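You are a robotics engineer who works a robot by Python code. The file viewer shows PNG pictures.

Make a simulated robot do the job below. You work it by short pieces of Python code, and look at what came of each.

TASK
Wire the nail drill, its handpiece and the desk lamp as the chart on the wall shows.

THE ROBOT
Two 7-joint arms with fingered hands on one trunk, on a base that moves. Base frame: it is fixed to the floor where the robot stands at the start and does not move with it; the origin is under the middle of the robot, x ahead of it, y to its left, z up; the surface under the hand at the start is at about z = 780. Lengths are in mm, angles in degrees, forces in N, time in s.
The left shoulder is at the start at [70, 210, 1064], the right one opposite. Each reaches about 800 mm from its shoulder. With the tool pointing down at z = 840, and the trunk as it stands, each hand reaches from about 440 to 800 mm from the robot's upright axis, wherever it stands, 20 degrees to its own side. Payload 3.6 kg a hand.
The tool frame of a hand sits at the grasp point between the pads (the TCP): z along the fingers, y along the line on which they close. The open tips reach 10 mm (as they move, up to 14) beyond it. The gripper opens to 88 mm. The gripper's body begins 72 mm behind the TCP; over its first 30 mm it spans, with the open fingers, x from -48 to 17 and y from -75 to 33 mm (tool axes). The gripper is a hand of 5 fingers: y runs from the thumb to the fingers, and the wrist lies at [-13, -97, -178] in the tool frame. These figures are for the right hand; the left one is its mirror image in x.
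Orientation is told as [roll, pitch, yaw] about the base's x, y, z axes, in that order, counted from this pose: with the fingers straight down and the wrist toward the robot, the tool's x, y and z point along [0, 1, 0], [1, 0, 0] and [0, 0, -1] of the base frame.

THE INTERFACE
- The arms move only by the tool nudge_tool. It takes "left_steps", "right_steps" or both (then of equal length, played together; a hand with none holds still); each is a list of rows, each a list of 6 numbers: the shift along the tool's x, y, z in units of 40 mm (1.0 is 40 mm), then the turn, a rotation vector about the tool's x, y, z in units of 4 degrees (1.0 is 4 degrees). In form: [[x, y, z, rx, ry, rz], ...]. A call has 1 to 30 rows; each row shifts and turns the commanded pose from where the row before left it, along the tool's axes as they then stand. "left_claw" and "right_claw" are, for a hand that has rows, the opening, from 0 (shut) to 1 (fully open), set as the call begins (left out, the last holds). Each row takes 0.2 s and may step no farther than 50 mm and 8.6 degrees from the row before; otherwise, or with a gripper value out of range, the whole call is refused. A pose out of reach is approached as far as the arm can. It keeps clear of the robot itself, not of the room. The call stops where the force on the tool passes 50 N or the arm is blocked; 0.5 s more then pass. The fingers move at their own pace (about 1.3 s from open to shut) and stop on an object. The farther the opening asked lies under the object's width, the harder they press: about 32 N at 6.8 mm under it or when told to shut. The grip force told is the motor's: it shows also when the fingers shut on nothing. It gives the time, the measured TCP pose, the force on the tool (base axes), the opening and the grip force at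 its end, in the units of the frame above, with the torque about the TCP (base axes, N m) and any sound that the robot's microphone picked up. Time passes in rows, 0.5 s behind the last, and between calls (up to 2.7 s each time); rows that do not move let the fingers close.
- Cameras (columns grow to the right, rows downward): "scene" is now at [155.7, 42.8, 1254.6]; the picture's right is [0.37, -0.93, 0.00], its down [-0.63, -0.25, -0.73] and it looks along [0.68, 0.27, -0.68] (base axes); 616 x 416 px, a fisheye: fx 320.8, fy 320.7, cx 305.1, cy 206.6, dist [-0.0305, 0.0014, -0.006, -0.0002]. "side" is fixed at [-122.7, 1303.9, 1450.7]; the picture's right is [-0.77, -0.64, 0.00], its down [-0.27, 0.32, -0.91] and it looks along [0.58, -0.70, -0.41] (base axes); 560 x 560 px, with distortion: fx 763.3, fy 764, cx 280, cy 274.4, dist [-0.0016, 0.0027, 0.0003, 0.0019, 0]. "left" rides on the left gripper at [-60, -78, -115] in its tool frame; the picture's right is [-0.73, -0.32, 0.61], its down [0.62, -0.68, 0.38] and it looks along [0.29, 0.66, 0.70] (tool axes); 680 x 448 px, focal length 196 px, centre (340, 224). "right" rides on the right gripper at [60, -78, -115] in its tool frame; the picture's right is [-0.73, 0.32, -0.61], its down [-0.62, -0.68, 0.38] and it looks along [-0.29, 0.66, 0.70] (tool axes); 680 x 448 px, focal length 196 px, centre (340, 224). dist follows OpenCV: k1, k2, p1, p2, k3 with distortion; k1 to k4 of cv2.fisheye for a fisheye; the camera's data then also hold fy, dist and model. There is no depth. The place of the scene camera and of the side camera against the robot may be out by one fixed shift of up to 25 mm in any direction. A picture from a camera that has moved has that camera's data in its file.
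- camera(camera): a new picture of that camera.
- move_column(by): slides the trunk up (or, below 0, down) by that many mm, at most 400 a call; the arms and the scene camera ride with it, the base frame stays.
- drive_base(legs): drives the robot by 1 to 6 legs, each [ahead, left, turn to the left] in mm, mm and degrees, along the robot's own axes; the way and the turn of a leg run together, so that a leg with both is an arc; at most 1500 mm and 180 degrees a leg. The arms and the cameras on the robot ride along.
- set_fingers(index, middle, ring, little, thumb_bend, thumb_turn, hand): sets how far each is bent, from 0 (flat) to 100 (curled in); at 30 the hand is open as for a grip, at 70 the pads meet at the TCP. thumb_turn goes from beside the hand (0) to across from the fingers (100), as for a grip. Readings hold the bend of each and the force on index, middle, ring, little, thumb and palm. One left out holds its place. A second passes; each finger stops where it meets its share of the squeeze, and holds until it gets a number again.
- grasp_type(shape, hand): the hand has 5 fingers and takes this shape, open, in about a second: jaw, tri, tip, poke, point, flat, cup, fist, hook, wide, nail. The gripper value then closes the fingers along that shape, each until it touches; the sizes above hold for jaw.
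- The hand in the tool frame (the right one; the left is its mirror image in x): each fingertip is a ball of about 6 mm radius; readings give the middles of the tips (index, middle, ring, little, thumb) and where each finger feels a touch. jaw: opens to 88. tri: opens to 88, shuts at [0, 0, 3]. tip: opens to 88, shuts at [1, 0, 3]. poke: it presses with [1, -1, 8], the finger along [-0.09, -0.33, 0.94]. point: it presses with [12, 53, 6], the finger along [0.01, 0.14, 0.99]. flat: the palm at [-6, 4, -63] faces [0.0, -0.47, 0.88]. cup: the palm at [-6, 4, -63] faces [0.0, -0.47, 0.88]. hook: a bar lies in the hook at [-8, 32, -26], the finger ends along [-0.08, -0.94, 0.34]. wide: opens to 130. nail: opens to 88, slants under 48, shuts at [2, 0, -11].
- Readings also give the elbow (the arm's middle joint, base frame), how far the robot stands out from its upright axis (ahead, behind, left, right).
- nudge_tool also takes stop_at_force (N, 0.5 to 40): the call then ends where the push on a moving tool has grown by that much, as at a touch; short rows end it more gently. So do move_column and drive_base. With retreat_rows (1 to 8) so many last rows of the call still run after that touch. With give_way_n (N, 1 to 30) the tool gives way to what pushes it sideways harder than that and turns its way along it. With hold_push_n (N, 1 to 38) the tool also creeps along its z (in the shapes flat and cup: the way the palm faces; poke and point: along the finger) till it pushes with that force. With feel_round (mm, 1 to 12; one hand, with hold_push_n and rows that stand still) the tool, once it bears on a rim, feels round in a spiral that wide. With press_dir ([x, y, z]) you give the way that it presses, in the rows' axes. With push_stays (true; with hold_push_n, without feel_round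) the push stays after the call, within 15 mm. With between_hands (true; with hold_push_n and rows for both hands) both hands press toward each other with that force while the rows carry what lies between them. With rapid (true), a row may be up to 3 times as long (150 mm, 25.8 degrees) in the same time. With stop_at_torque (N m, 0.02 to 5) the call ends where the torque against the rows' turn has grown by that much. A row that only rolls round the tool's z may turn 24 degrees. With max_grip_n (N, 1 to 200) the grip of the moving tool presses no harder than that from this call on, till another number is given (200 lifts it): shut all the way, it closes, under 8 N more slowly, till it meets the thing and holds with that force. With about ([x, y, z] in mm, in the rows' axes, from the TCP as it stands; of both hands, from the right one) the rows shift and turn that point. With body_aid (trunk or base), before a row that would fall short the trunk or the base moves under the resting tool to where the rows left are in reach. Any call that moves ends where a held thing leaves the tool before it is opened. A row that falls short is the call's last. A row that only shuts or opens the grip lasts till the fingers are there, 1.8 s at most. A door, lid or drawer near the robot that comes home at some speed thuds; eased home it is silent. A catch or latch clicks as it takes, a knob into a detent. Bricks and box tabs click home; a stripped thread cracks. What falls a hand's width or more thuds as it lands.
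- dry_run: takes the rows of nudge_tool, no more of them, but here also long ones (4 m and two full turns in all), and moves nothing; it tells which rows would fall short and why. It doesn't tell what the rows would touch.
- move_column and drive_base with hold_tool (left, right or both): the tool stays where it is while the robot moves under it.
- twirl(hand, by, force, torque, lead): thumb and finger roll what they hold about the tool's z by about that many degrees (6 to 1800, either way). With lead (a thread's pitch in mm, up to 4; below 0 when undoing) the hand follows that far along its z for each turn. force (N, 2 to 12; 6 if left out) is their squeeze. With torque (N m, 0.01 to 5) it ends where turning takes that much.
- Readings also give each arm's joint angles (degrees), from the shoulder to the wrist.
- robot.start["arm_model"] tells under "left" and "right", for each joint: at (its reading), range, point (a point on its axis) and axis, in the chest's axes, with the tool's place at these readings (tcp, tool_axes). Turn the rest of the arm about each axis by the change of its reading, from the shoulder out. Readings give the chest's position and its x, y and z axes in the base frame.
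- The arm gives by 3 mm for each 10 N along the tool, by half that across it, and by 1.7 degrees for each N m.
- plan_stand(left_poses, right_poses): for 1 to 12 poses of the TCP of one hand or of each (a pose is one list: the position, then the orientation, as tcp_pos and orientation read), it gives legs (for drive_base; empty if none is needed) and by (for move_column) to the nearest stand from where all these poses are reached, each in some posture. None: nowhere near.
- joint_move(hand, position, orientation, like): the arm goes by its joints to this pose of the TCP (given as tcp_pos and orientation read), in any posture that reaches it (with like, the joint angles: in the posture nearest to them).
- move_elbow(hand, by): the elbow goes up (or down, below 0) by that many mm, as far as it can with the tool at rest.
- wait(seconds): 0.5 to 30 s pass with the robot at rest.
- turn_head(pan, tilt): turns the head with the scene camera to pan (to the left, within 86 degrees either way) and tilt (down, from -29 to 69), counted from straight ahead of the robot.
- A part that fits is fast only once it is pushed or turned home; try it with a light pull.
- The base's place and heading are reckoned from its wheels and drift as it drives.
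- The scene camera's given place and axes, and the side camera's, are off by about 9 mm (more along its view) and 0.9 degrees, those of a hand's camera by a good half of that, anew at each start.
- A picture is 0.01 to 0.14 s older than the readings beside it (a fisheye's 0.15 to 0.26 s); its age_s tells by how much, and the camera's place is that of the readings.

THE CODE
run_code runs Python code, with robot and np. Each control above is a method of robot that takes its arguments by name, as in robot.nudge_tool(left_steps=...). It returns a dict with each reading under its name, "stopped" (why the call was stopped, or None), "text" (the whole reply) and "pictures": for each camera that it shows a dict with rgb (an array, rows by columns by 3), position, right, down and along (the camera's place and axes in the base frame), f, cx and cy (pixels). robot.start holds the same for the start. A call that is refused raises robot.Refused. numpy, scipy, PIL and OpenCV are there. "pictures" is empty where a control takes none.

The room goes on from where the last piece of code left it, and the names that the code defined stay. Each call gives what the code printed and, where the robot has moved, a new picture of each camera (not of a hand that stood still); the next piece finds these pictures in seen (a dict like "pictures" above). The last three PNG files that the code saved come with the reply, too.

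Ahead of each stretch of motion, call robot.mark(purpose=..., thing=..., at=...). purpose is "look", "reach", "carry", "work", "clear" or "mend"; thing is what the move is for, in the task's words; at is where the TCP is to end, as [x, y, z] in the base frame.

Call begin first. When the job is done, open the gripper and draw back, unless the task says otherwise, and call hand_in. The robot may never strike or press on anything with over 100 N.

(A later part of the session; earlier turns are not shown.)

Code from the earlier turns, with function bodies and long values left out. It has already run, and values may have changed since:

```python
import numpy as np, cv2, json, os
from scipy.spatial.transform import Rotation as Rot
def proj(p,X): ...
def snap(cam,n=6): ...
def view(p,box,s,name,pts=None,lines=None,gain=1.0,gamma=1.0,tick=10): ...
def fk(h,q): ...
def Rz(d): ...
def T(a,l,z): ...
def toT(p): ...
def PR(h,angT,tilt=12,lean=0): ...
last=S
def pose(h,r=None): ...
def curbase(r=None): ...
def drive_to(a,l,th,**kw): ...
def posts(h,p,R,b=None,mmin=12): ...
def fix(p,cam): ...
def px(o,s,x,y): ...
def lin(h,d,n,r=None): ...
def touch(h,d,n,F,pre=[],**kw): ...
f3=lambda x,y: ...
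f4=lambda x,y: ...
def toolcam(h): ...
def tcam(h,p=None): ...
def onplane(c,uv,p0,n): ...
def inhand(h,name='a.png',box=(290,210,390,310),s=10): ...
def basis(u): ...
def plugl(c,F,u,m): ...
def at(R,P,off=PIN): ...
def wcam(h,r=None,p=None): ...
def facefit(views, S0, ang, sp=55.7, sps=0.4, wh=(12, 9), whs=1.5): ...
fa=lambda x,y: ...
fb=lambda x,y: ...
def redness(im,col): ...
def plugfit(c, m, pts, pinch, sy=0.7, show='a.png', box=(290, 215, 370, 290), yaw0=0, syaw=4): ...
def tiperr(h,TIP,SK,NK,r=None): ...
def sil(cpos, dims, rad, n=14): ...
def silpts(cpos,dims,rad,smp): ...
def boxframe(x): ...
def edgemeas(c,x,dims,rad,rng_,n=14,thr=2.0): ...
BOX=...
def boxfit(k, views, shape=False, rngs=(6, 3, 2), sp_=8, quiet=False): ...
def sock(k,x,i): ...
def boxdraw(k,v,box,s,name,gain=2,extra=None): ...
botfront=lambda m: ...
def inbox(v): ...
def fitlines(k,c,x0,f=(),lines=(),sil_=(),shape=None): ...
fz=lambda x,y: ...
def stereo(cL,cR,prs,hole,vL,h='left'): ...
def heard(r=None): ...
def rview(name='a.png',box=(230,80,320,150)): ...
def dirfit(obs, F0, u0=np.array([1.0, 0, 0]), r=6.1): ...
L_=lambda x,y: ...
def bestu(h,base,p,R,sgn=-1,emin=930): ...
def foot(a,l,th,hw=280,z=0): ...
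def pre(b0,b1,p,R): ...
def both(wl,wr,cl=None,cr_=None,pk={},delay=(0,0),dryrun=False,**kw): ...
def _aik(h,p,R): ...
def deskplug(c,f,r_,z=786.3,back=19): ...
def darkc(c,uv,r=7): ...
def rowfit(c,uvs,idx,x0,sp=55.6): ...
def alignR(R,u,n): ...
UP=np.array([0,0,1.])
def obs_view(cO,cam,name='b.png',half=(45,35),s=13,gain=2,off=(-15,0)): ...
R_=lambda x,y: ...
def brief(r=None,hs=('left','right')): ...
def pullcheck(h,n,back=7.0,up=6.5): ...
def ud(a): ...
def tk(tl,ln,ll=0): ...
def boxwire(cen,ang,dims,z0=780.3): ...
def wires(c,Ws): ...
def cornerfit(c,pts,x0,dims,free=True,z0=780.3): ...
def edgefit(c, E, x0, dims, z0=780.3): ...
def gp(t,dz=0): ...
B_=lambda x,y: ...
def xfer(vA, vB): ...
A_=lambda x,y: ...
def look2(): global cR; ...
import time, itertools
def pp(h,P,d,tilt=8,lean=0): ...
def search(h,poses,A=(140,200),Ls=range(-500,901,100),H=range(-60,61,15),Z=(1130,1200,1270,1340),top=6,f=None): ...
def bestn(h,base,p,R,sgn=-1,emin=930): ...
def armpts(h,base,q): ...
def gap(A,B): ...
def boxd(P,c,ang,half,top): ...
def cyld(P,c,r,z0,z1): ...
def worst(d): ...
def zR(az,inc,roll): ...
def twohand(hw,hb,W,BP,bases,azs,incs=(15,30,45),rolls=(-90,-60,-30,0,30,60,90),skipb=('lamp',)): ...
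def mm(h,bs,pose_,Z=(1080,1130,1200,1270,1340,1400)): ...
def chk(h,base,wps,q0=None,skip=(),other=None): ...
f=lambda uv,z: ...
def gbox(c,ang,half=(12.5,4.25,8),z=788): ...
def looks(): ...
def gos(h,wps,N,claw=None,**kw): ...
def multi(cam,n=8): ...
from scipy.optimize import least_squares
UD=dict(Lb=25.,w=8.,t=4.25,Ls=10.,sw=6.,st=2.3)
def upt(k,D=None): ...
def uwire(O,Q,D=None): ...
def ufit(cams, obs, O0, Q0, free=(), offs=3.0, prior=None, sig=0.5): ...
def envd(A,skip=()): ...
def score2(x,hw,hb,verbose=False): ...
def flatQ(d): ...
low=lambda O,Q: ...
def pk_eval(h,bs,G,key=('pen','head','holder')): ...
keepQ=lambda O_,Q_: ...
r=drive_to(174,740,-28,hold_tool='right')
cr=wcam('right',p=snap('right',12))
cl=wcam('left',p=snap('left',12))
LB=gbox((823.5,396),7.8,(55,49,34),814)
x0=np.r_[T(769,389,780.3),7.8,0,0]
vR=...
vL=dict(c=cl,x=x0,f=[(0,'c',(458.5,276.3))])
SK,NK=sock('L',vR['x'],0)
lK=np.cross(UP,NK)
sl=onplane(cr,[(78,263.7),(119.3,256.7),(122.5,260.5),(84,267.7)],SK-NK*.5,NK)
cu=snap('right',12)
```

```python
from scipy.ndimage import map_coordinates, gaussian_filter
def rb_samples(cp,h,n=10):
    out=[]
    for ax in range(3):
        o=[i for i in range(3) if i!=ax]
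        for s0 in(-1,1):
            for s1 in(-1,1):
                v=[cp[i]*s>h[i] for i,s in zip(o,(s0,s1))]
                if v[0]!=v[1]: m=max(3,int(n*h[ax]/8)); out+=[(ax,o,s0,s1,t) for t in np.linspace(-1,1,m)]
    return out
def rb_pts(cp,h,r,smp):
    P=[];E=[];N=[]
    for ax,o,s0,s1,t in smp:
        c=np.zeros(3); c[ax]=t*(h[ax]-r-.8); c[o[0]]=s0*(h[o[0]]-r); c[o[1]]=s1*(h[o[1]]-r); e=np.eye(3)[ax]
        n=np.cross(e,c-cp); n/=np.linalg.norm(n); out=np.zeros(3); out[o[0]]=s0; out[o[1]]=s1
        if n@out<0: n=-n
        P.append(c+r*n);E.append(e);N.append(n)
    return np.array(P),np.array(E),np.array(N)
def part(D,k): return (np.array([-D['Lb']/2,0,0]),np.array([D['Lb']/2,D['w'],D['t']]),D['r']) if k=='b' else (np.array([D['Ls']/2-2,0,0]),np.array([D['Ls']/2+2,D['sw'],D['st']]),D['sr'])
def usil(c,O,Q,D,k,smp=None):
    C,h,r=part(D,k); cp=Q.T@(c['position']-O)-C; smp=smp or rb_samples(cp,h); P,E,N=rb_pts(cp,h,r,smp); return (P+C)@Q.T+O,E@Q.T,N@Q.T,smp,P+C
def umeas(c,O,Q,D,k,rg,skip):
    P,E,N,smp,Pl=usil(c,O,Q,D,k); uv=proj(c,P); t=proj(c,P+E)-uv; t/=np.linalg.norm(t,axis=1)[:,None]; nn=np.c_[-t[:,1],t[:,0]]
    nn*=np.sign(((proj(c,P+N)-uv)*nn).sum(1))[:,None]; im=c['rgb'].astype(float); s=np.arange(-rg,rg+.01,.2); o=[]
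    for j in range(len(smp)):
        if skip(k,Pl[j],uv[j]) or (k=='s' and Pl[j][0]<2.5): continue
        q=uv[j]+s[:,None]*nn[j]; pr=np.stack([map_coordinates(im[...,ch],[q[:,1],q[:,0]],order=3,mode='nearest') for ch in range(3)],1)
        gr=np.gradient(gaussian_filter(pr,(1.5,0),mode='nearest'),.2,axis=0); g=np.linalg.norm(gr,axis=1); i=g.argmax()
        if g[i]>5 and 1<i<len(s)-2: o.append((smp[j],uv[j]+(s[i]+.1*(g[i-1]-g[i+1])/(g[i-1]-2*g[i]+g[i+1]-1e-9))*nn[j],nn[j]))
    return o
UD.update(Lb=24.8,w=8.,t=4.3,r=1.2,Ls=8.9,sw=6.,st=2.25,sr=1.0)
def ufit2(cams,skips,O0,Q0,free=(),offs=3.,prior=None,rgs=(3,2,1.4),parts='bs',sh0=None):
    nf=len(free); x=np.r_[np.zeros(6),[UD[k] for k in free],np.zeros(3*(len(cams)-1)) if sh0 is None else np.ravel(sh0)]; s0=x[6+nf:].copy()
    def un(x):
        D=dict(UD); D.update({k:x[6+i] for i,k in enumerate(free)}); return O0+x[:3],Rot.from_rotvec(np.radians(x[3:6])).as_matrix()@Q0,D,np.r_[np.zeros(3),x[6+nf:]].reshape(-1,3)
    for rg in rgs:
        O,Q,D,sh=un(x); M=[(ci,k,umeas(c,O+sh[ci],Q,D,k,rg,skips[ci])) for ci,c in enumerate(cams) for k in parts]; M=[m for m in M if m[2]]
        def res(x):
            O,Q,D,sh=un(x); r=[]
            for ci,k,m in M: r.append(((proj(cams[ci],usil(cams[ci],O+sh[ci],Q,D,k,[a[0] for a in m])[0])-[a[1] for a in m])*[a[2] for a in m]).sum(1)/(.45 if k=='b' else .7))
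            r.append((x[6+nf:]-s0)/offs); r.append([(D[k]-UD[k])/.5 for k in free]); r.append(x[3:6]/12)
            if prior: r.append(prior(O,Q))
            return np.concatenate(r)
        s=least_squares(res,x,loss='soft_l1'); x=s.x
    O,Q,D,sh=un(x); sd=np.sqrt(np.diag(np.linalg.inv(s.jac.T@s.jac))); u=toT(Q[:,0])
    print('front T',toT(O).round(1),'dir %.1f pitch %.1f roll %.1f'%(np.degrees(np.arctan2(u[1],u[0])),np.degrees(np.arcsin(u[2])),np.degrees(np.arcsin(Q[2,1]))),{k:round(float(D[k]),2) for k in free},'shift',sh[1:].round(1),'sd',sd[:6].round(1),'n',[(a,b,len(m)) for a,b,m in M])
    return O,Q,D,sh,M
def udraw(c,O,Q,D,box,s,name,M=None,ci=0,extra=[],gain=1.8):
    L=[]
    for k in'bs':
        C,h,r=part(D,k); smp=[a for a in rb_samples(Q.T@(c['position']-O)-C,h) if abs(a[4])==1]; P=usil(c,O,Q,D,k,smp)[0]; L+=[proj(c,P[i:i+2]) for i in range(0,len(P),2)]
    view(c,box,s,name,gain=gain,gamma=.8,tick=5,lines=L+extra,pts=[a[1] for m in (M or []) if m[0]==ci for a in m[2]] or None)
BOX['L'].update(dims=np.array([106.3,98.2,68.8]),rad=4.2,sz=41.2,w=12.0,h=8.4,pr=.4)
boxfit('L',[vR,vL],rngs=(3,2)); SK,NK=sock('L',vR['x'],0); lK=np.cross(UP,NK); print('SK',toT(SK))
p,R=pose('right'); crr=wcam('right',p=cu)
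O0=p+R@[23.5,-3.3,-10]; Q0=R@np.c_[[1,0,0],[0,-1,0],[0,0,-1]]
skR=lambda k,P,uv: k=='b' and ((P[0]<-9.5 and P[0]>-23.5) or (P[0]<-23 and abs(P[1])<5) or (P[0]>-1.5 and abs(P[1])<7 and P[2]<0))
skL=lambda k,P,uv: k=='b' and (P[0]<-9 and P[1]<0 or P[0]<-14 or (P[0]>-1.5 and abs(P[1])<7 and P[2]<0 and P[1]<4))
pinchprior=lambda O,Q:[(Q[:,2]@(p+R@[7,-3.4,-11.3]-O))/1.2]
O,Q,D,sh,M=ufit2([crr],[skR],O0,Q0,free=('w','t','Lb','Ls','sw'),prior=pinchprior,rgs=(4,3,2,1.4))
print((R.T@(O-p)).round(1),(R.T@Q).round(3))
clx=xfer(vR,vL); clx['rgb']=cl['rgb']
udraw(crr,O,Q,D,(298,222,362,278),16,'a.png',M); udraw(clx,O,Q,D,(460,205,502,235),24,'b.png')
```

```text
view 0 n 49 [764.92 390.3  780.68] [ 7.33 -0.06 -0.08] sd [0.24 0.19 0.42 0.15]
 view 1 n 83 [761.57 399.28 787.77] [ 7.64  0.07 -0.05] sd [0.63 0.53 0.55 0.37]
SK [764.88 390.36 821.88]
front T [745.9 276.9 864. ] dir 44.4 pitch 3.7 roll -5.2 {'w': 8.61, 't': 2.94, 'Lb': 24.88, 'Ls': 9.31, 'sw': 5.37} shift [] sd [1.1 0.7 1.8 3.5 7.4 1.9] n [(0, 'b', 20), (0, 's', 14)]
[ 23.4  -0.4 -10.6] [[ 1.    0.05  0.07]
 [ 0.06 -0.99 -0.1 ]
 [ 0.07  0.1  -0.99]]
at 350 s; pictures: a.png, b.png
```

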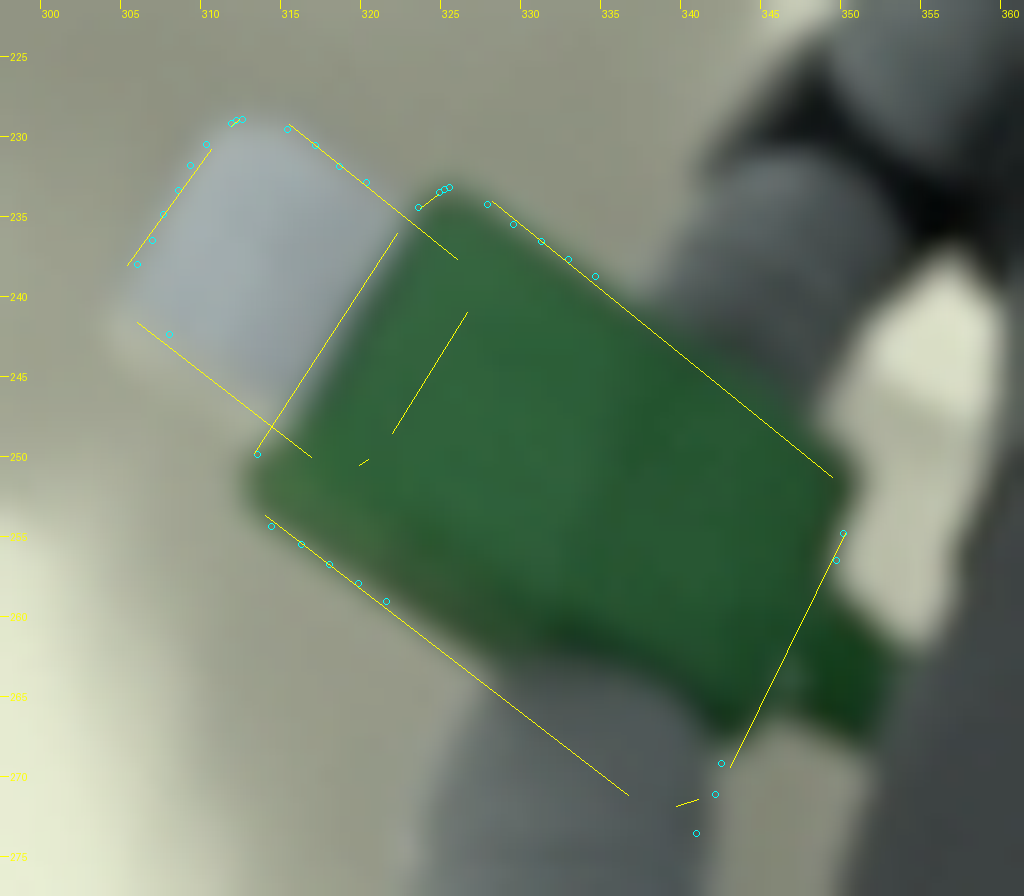

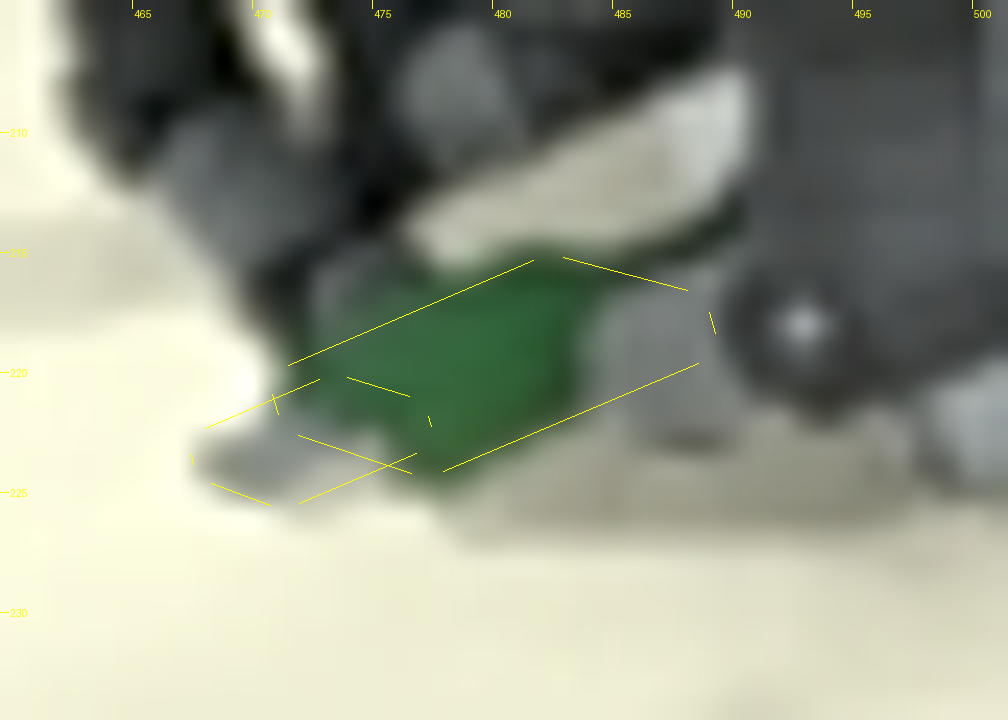

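```python
OT={0:[1,2],1:[0,2],2:[0,1]}
def ufit3(cams,obs,O0,Q0,free=(),offs=1.5,prior=None,sg=(0.4,0.35)):
    # obs: (cam, part, (axis,s0,s1), [uv,...])
    nf=len(free)
    def un(x):
        D=dict(UD); D.update({k:x[6+i] for i,k in enumerate(free)}); return O0+x[:3],Rot.from_rotvec(np.radians(x[3:6])).as_matrix()@Q0,D,np.r_[np.zeros(3),x[6+nf:]].reshape(-1,3)
    def res(x,split=False):
        O,Q,D,sh=un(x); r=[]
        for ci,k,(ax,s0,s1),uvs in obs:
            a,b=proj(cams[ci],usil(cams[ci],O+sh[ci],Q,D,k,[(ax,OT[ax],s0,s1,-1),(ax,OT[ax],s0,s1,1)])[0]); d=(b-a)/np.linalg.norm(b-a)
            r.append((np.array(uvs,float)-a)@[-d[1],d[0]]/sg[min(ci,len(sg)-1)])
        if split: return r
        r.append(x[6+nf:]/offs); r.append([(D[k]-UD[k])/.4 for k in free]); r.append(x[3:6]/12)
        if prior: r.append(prior(O,Q))
        return np.concatenate(r)
    s=least_squares(res,np.r_[np.zeros(6),[UD[k] for k in free],np.zeros(3*(len(cams)-1))],loss='soft_l1'); O,Q,D,sh=un(s.x); sd=np.sqrt(np.diag(np.linalg.inv(s.jac.T@s.jac))); u=toT(Q[:,0])
    C=np.linalg.inv(s.jac.T@s.jac)[3:6,3:6]; sa=np.sqrt(np.diag(Q.T@C@Q))
    print('front T',toT(O).round(1),'dir %.1f pitch %.1f roll %.1f'%(np.degrees(np.arctan2(u[1],u[0])),np.degrees(np.arcsin(u[2])),np.degrees(np.arcsin(Q[2,1]))),{k:round(float(D[k]),2) for k in free},'shift',sh[1:].round(1),'sd',sd[:3].round(1),'sd roll,pitch,yaw',sa.round(1))
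    print('   res',[np.round(a,1).tolist() for a in res(s.x,True)]); return O,Q,D,sh
obsR=[(0,'b',(0,-1,1),[(328.5,234.2),(333,237.6),(337,240.3),(345,245.8),(350,249.5)]),(0,'b',(0,1,-1),[(314.5,254.3),(321,258.6),(327.5,262.8)]),(0,'b',(1,-1,1),[(350.5,254),(349.3,257),(344.7,266.5)]),
(0,'b',(2,1,1),[(312.6,250.8)]),(0,'b',(2,1,-1),[(324,233.6)]),
(0,'s',(0,-1,1),[(316,229.7),(321,233.3)]),(0,'s',(0,1,-1),[(305,244.3),(311.5,248.6)]),(0,'s',(1,1,-1),[(308.5,232),(305,238.5)])]
obsL=[(1,'b',(0,-1,1),[(473,218.2),(477,216.2),(480,214.7)]),(1,'b',(0,1,-1),[(479,224.5),(483,222.3)]),(1,'b',(2,1,-1),[(471,220.5)]),(1,'s',(0,-1,1),[(469,222.4)]),(1,'s',(2,1,-1),[(467.4,223.6)]),(1,'s',(0,1,-1),[(473.5,226)])]
O,Q,D,sh=ufit3([crr,clx],obsR+obsL,O0,Q0,free=('w','t','Lb','Ls','sw','st'),prior=pinchprior)
print((R.T@(O-p)).round(1),(R.T@Q).round(3))
udraw(crr,O,Q,D,(298,222,362,278),16,'a.png'); udraw(clx,O+sh[1],Q,D,(460,205,502,235),24,'b.png')
```

```text
front T [746.2 277.1 863. ] dir 46.9 pitch -0.5 roll -9.5 {'w': 7.93, 't': 4.29, 'Lb': 24.63, 'Ls': 9.28, 'sw': 6.25, 'st': 2.32} shift [[-0.4 -0.5  0.4]] sd [0.7 0.5 1.2] sd roll,pitch,yaw [4.6 2.9 1.1]
   res [[0.6, -0.1, 0.0, 0.0, -0.5], [0.1, 0.0, 0.1], [0.2, -0.2, 0.3], [0.6], [0.2], [0.3, -0.1], [-0.1, -0.1], [1.1, -0.3], [0.6, 0.3, 0.1], [0.0, 0.2], [0.3], [-0.8], [-0.1], [-0.3]]
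[23.6 -0.3 -9.6] [[ 0.99 -0.01  0.14]
 [ 0.01 -0.99 -0.17]
 [ 0.14  0.17 -0.98]]
at 350 s; pictures: a.png, b.png
```

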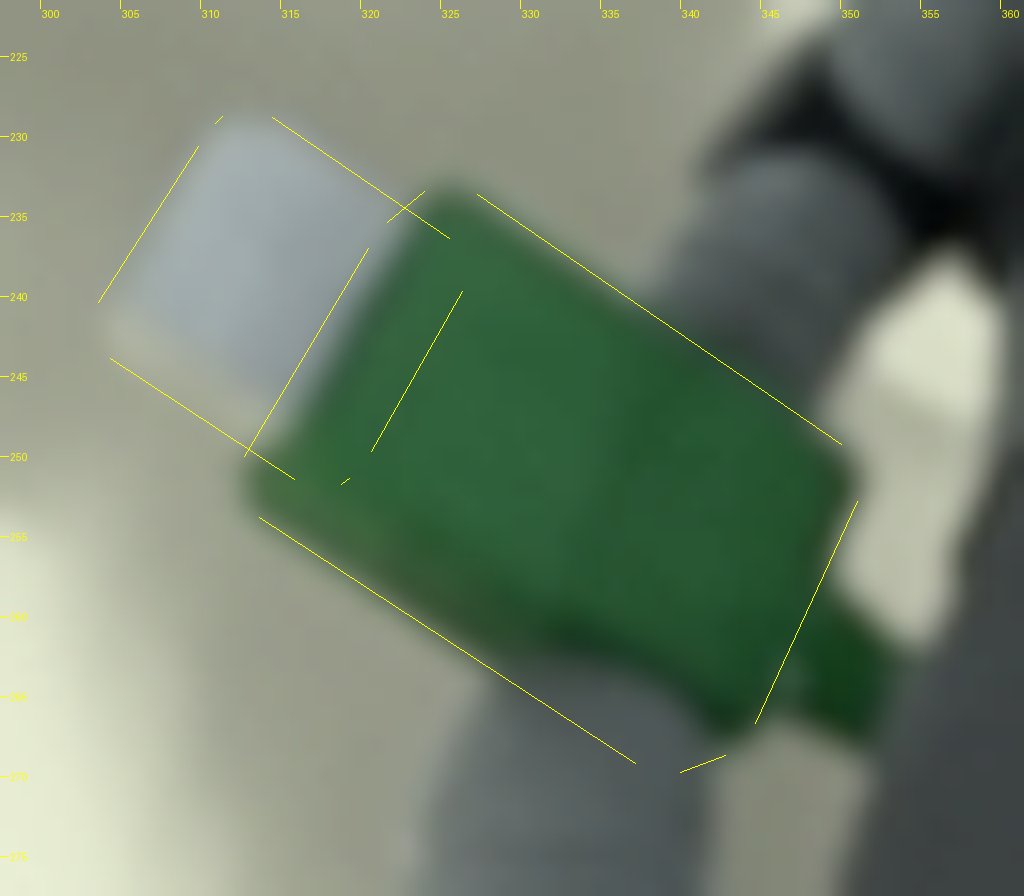

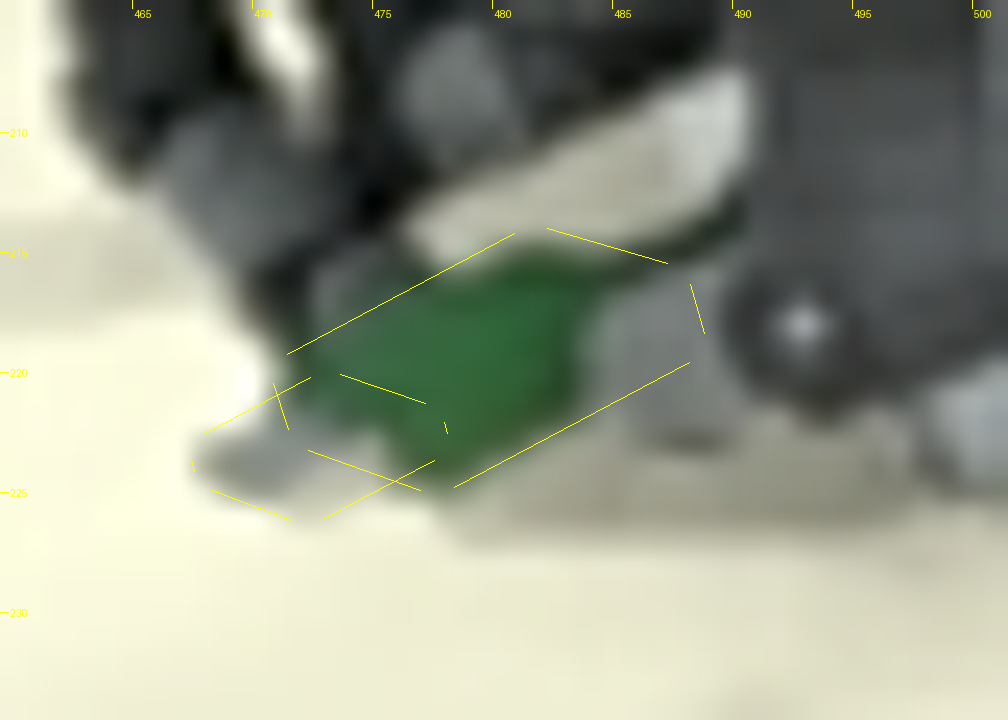

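```python
UD.update(w=7.95,t=4.3,Lb=24.6,Ls=9.2,sw=6.2,st=2.3)
Ot=R.T@(O-p); Qt=R.T@Q
def plugpose(gap_,dl=0,dz=0,Ot_=None,Qt_=None):
    Ot_=Ot if Ot_ is None else Ot_; Qt_=Qt if Qt_ is None else Qt_
    Qd=np.c_[NK,lK,UP]; R_=Qd@Qt_.T; return SK-NK*(gap_+UD['Ls'])+lK*dl+UP*dz-R_@Ot_,R_
cb=curbase()
for g_ in(20,0,-9):
    G=plugpose(g_); r_=bestn('right',cb,*G); print(g_,toT(G[0]).round(),round(r_[0]),r_[1].round(),{k:round(v) for k,v in envd(armpts('right',cb,r_[1])).items() if v<40})
Gf=plugpose(-9); qf=bestn('right',cb,*Gf)[1]; As=[armpts('right',cb,bestn('right',cb,*plugpose(g_))[1]) for g_ in(20,-9)]
PB=SK+NK*91+lK*25; PB[2]=849.5; PK=np.array([-1,-1,8.]); o=[]
for az,inc,ro in itertools.product(range(-95,-50,7),range(30,58,5),range(-50,31,10)):
    Rl=zR(az,inc,ro); s=bestn('left',cb,*at(Rl,PB,PK),sgn=0)
    if s[0]<10: continue
    Bq=armpts('left',cb,s[1]); e=envd(Bq,('lamp','pole')); g=min(gap(A,Bq) for A in As); cam=at(Rl,PB,PK)[0]+Rl@[-60,-78,-115]
    o.append((round(min(s[0],g/2,min(e.values()))),az,inc,ro,round(s[0]),round(g),worst(e),toT(cam).round().tolist()))
o.sort(key=lambda x:-x[0]); [print(x) for x in o[:10]];
```

```text
20 [714. 385. 809.] 18 [  93.    3. -127.   57.   83.  -63.  120.] {'head': 17, 'pack': 5, 'desk': 33}
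0 [734. 388. 809.] 18 [  90.   -2. -127.   47.   86.  -63.  114.] {'head': 14, 'pack': 22, 'lamp': 21, 'desk': 33}
-9 [743. 389. 809.] 17 [  89.   -4. -127.   42.   87.  -63.  111.] {'head': 9, 'pack': 29, 'lamp': 12, 'desk': 33}
(17, -81, 45, -30, 22, 34, ('cone', 22), [746.0, 525.0, 910.0])
(16, -88, 45, -40, 19, 33, ('board', 21), [754.0, 525.0, 922.0])
(15, -81, 40, -20, 16, 30, ('board', 21), [753.0, 532.0, 910.0])
(15, -81, 50, -30, 19, 39, ('board', 15), [745.0, 529.0, 900.0])
(14, -81, 40, -30, 23, 28, ('cone', 29), [747.0, 519.0, 920.0])
(14, -74, 45, -20, 24, 28, ('cone', 15), [739.0, 523.0, 900.0])
(14, -74, 45, -10, 18, 27, ('board', 15), [746.0, 535.0, 890.0])
(13, -88, 35, -30, 13, 27, ('board', 29), [759.0, 525.0, 929.0])
(13, -88, 40, -30, 13, 36, ('board', 18), [759.0, 531.0, 920.0])
(13, -88, 50, -50, 23, 27, ('cone', 17), [752.0, 520.0, 925.0])
at 350 s; pictures: none, as the robot has not moved
```

```python
sc=fix(snap('scene',8),'scene'); sd=fix(snap('side',8),'side')
t=np.linspace(0,2*np.pi,40)
def ring(C,r): return C+r*(np.cos(t)[:,None]*NK+np.sin(t)[:,None]*lK)
HC=SK+NK*13; HC[2]=1003
q=np.array(last['right_joint angles']); x_,Rr,P,Ax=fk('right',q); B=Rz(cb[2]); o_=np.array([cb[0],cb[1],cb[3]]); Wc=B@P[5]+o_; a6=B@Ax[5]; a7=B@Ax[6]; a5=B@Ax[4]
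print(toT(Wc),toT(a6),toT(a7),toT(a5))
def cyl(C,ax,r,h):
    u=np.cross(ax,[0.1,0.2,1]); u/=np.linalg.norm(u); v=np.cross(ax,u); return [C+ax*s*h+r*(np.cos(t)[:,None]*u+np.sin(t)[:,None]*v) for s in(-1,1)]
LL=[ring(HC+UP*dz,35) for dz in(-6,6)]+cyl(Wc,a6,38,40)
view(clx,(370,60,580,250),5,'a.png',gain=1.3,tick=20,lines=[proj(clx,x) for x in LL])
view(sd,(160,220,380,340),5,'b.png',gain=1.3,tick=20,lines=[proj(sd,x) for x in LL])
view(sc,(230,150,400,260),6,'c.png',gain=1.3,tick=20,lines=[proj(sc,x) for x in LL])
```

```text
[ 633.32  300.09 1029.52] [ 0.09 -0.9   0.44] [ 0.52 -0.33 -0.79] [ 1.    0.07 -0.07]
at 350 s; pictures: a.png, b.png, c.png
```

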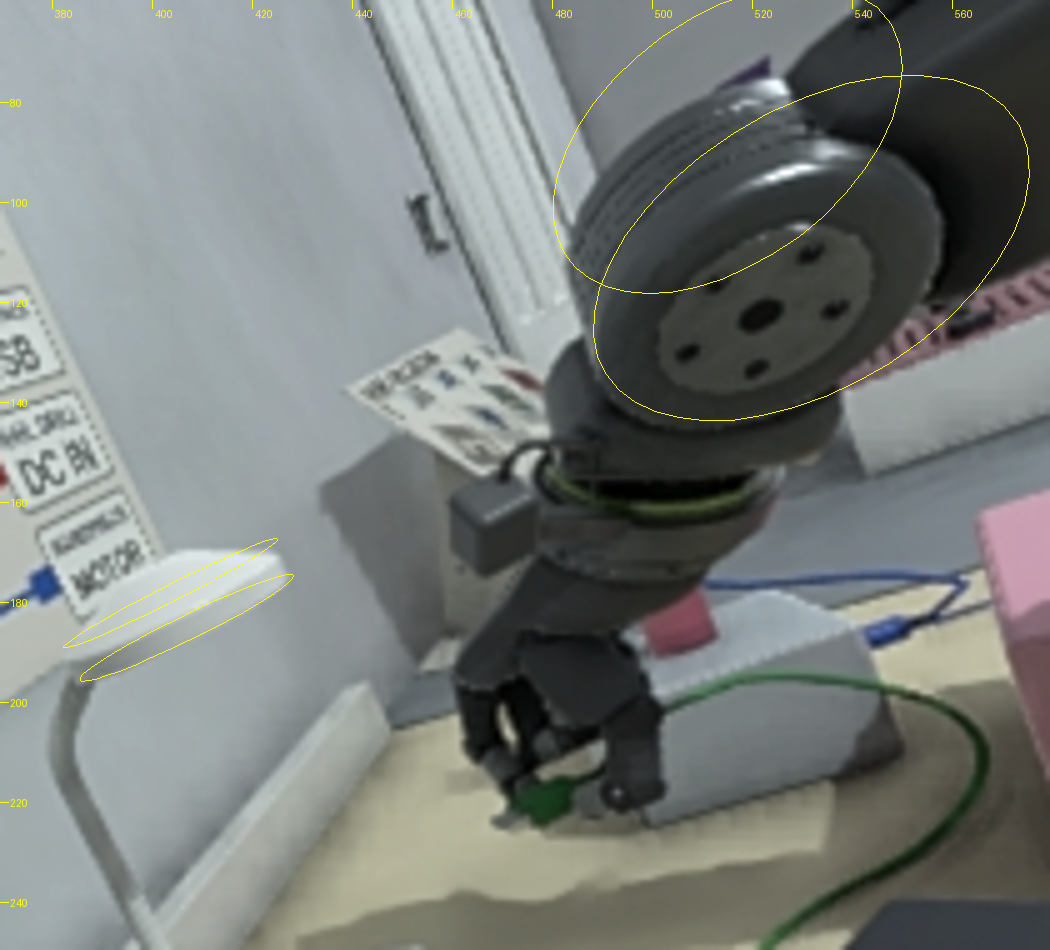

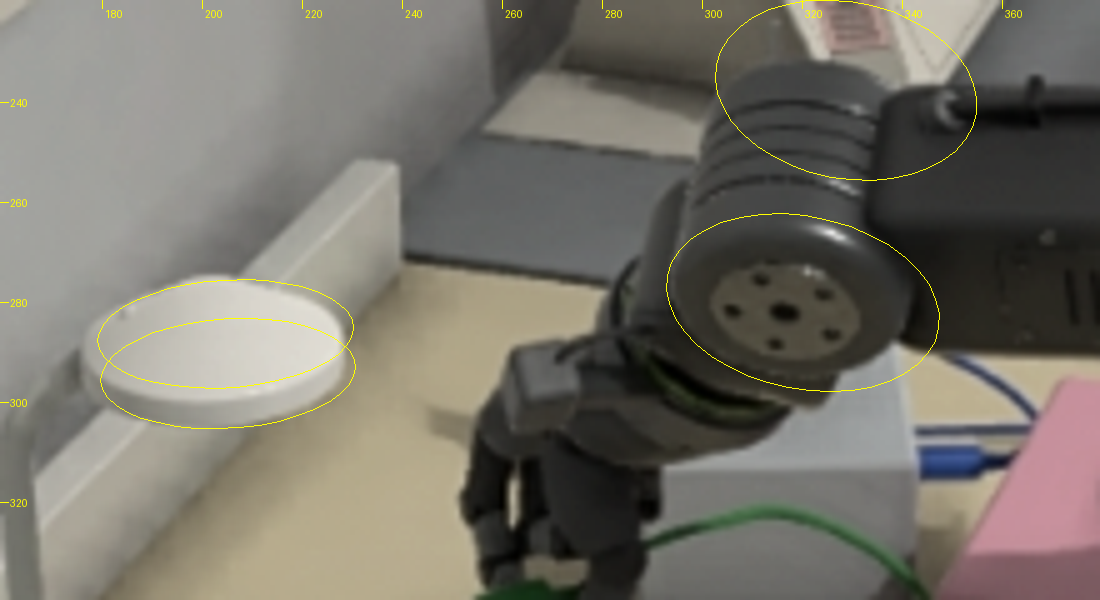

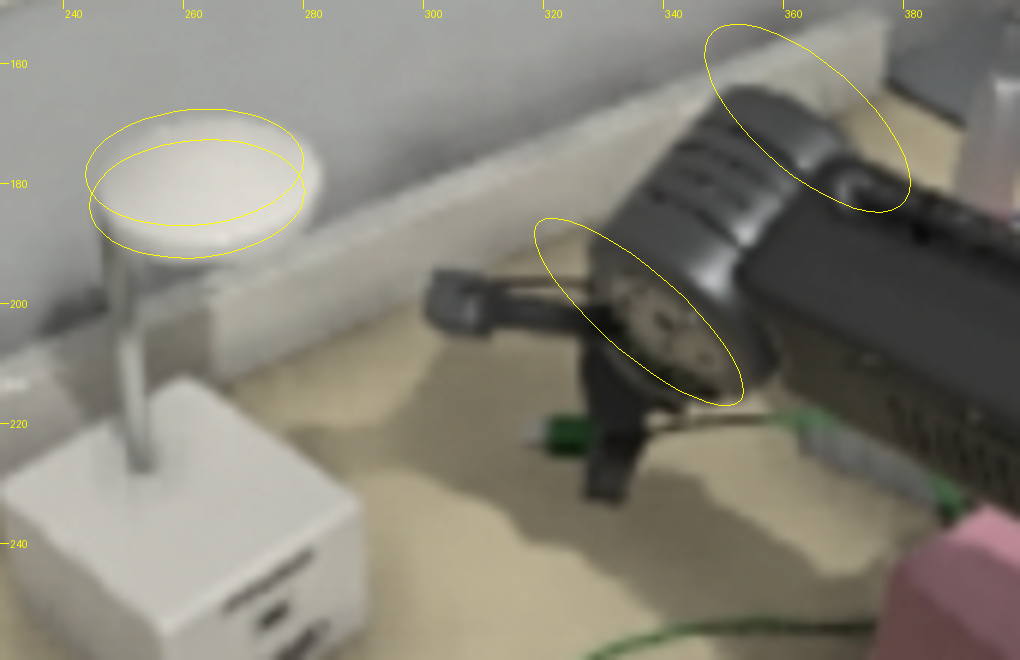

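```python
_envd2=envd
def envd(A,skip=()):
    o=_envd2(A,skip)
    if 'head' in o: o['head']=(cyld(A[0],toT(HC)[:2],36,996,1014)-A[1]).min()
    return o
Rl=zR(-81,45,-30); GL=at(Rl,PB,PK)
G=plugpose(21,dz=3)
Wr=[(T(716,325,826),PR('right',27,8,5)),G]
Wl=[(T(815,500,935),zR(-77,45,-26)),(GL[0]+UP*22,Rl)]
chk('right',cb,[pose('right')]+Wr,q0=None); chk('left',cb,[pose('left')]+Wl,q0=None,skip=('lamp',),other=As[0])
both(Wl,Wr,dryrun=True,pk=dict(vmax=22,wmax=5))
both(Wl+[GL],Wr+[plugpose(-9)],dryrun=True,pk=dict(vmax=22,wmax=5))
```

```text
margin 17 end q [  93    3 -127   58   83  -64  120] {'head': (10, 0.38), 'pack': (5, 1.0), 'desk': (36, 1.0)}
margin 23 end q [ 62  20 -70  51 -44   6 127] {'pole': (20, 1.0), 'board': (32, 1.0), 'other': (28, 1.0)}
13 every row is in reach
left fingertips at the last pose, as now bent (base frame): [[631.0, 716.0, 876.0], [619.0, 749.0, 901.0], [622.0, 764.0, 899.0], [625.0, 776.0, 899.0], [614.0, 737.0, 902.0]]
right fingertips at the last pose, as now bent (base frame): [[525.0, 611.0, 820.0], [508.0, 609.0, 859.0], [494.0, 604.0, 864.0], [486.0, 598.0, 866.0], [512.0, 632.0, 826.0]]
14 every row is in reach
left fingertips at the last pose, as now bent (base frame): [[631.0, 716.0, 854.0], [620.0, 750.0, 879.0], [622.0, 764.0, 877.0], [625.0, 776.0, 877.0], [614.0, 738.0, 880.0]]
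right fingertips at the last pose, as now bent (base frame): [[551.0, 626.0, 817.0], [534.0, 624.0, 856.0], [521.0, 619.0, 861.0], [512.0, 612.0, 863.0], [538.0, 647.0, 823.0]]
at 350 s; pictures: scene, side
```

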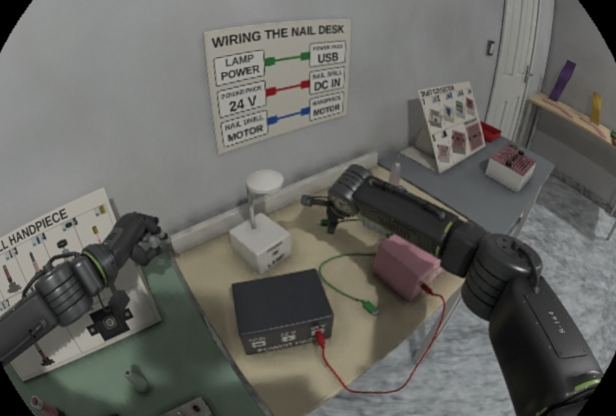

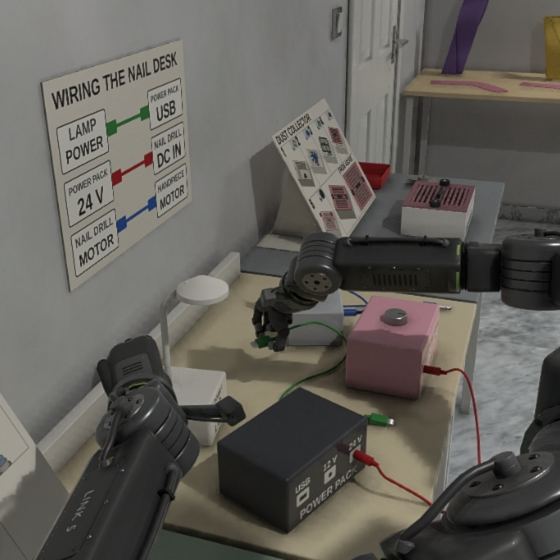

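```python
G=plugpose(16,dz=2.5); Wr=[(T(720,325,824),PR('right',27,8,5)),G]
robot.mark(purpose='carry',thing='green USB plug to LAMP POWER',at=G[0].round().tolist())
r=both(Wl,Wr,pk=dict(vmax=20,wmax=4.5)); print(r['right_touch'])
cr=wcam('right',p=snap('right',12)); cl=wcam('left',p=snap('left',12))
p,R=pose('right'); O,Q=p+R@Ot,R@Qt
udraw(cr,O,Q,UD,(255,180,375,280),9,'a.png',extra=[proj(cr,[SK-lK*7.5,SK+lK*7.5])])
view(cl,(300,180,680,448),2.8,'b.png',gain=1.4,gamma=.8,tick=20)
```

```text
t 353.9 stopped: None base [-114.5, 759.1, -6.5] chest [-110.2, 756.3, 1134.8]
left T [854.2 433.5 878.1] ori [-26.6, -37.6, -19.8] F [0.2, -0.7, 0.6] M [0.01, -0.02, -0.01] open 0.0 grip 0.1 
    q [66.6, 21.9, -82.4, 52.9, 27.0, 4.1, 66.8] ff [0.0, 0.0, 0.0, 0.0, 0.0, 0.1]
right T [715.8 386.1 810.6] ori [8.1, 9.5, -60.3] F [0.1, -0.1, -0.8] M [0.0, -0.02, 0.01] open 12.6 grip 6.5 
    q [74.9, 8.8, -89.3, 57.9, 49.1, -81.7, 111.6] ff [5.5, 0.0, 0.1, 0.0, 5.5, 0.0]
[[3.1, 7.3, -9.9], None, None, None, [2.2, -10.2, -12.2]]
at 354 s; pictures: scene, right, left, side, a.png, b.png
```

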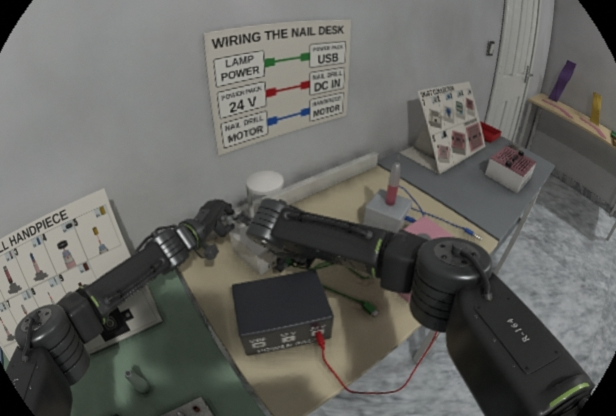

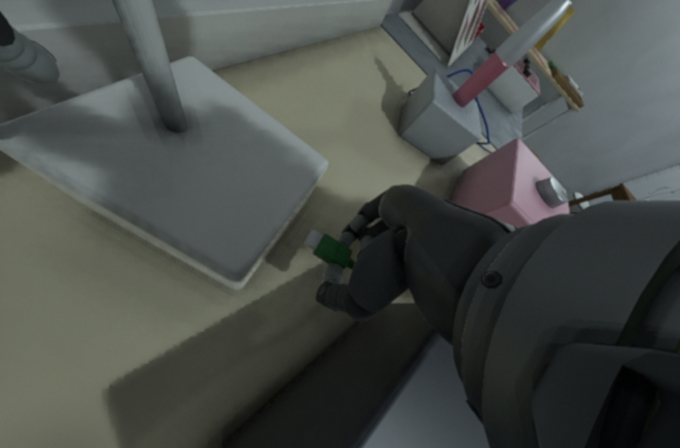

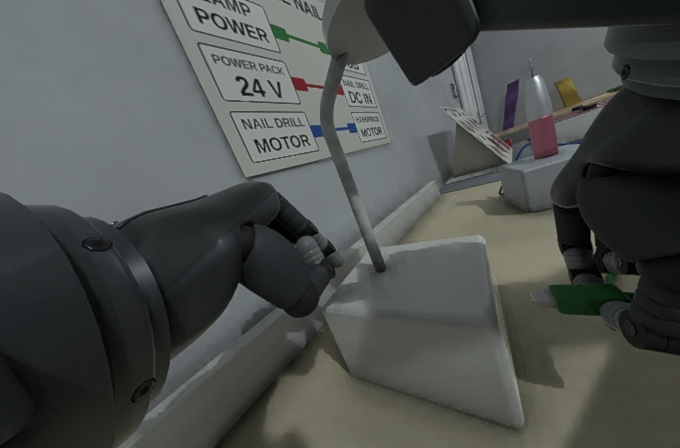

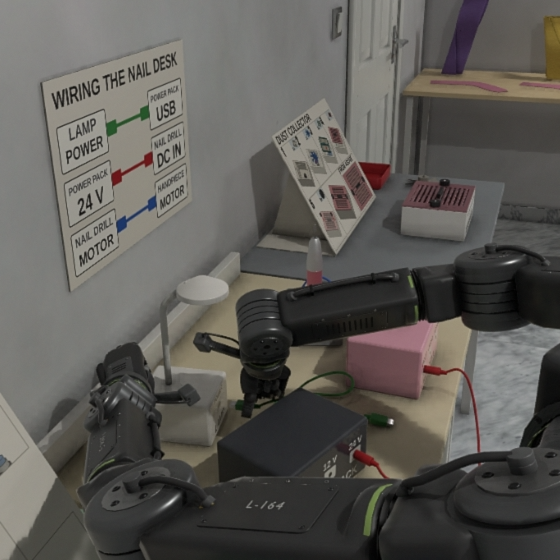

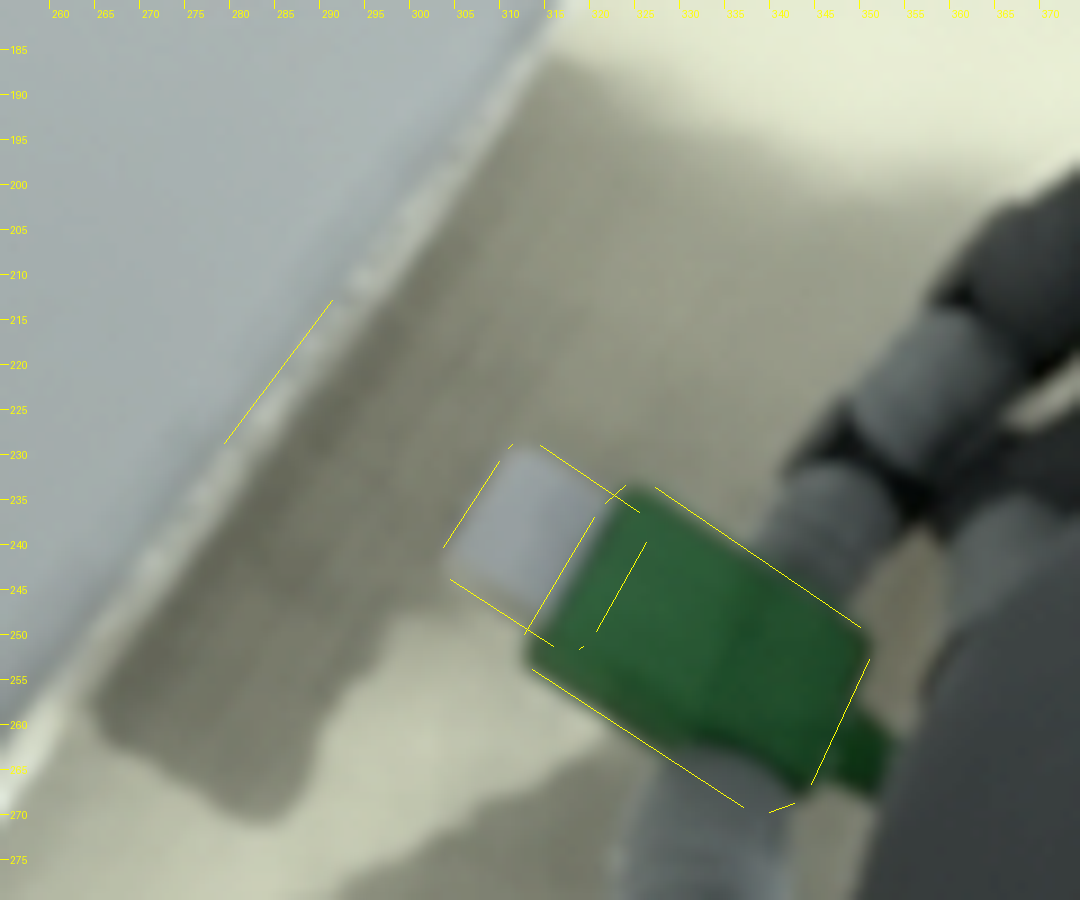

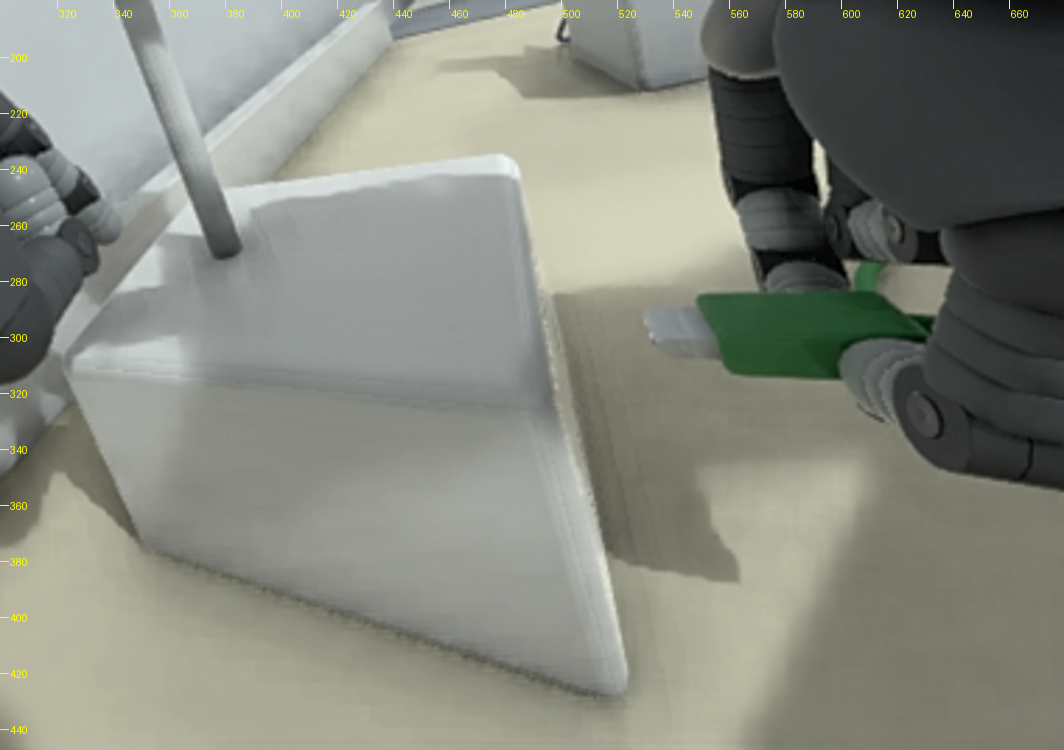

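```python
def skipR(m): u,v=m[1]; return (u<60 and v<110) or (115<u<175 and v<110)
def skipL(m): u,v=m[1]; return (u<345 and v<320) or (355<u<390 and v<262)
vR2=dict(c=cr,x=vR['x'].copy(),skip=skipR); vL2=dict(c=cl,x=np.r_[T(764,394,783),7.4,0,0],skip=skipL)
boxfit('L',[vR2,vL2],rngs=(9,5,3,2))
boxdraw('L',vR2,(0,40,340,300),3.2,'a.png',gain=1.6); boxdraw('L',vL2,(310,220,540,440),4.5,'b.png',gain=1.5)
view(cl,(522,272,642,332),9,'c.png',gain=2.0,gamma=.8,tick=5)
posts('right',*pose('right'),mmin=-3); print(toT(np.array(last['right_elbow'])))
```

```text
view 0 n 74 [763.16 391.55 779.42] [ 6.98 -0.61 -0.36] sd [0.22 0.35 0.46 0.25]
 view 1 n 68 [764.86 396.08 785.43] [7.84 0.35 1.63] sd [0.3  0.34 0.5  0.24]
    [ 100.   -6. -149.   56.  105.  -51.  118.] -2 [ 427.  424. 1162.]
    [  97.   -3. -141.   56.   96.  -56.  119.] 6 [ 422.  408. 1150.]
    [  94.    1. -132.   56.   87.  -61.  119.] 15 [ 417.  394. 1137.]
    [  90.    4. -123.   56.   79.  -66.  119.] 15 [ 411.  384. 1121.]
    [  86.    6. -114.   56.   70.  -70.  117.] 10 [ 405.  376. 1103.]
    [  82.    7. -104.   56.   62.  -75.  115.] 6 [ 400.  371. 1084.]
    [ 77.   8. -95.  56.  54. -79. 113.] 2 [ 395.  370. 1065.]
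    [ 73.   8. -85.  56.  46. -83. 110.] -1 [ 390.  373. 1045.]
    [  99.   -4. -145.   56.  -79.   54.  -61.] 1 [ 425.  416. 1156.]
    [  96.   -1. -136.   56.  -88.   59.  -61.] 10 [ 420.  401. 1144.]
    [  92.    2. -127.   56.  -97.   63.  -61.] 17 [ 414.  389. 1129.]
    [  88.    5. -118.   56. -105.   68.  -62.] 12 [ 408.  379. 1112.]
    [  84.    7. -109.   56. -114.   73.  -64.] 8 [ 403.  373. 1094.]
    [  80.    8. -100.   56. -122.   77.  -66.] 4 [ 397.  370. 1074.]
    [  75.    8.  -90.   56. -130.   81.  -69.] 0 [ 392.  371. 1055.]
[ 388.95  368.73 1054.2 ]
at 354 s; pictures: a.png, b.png, c.png
```

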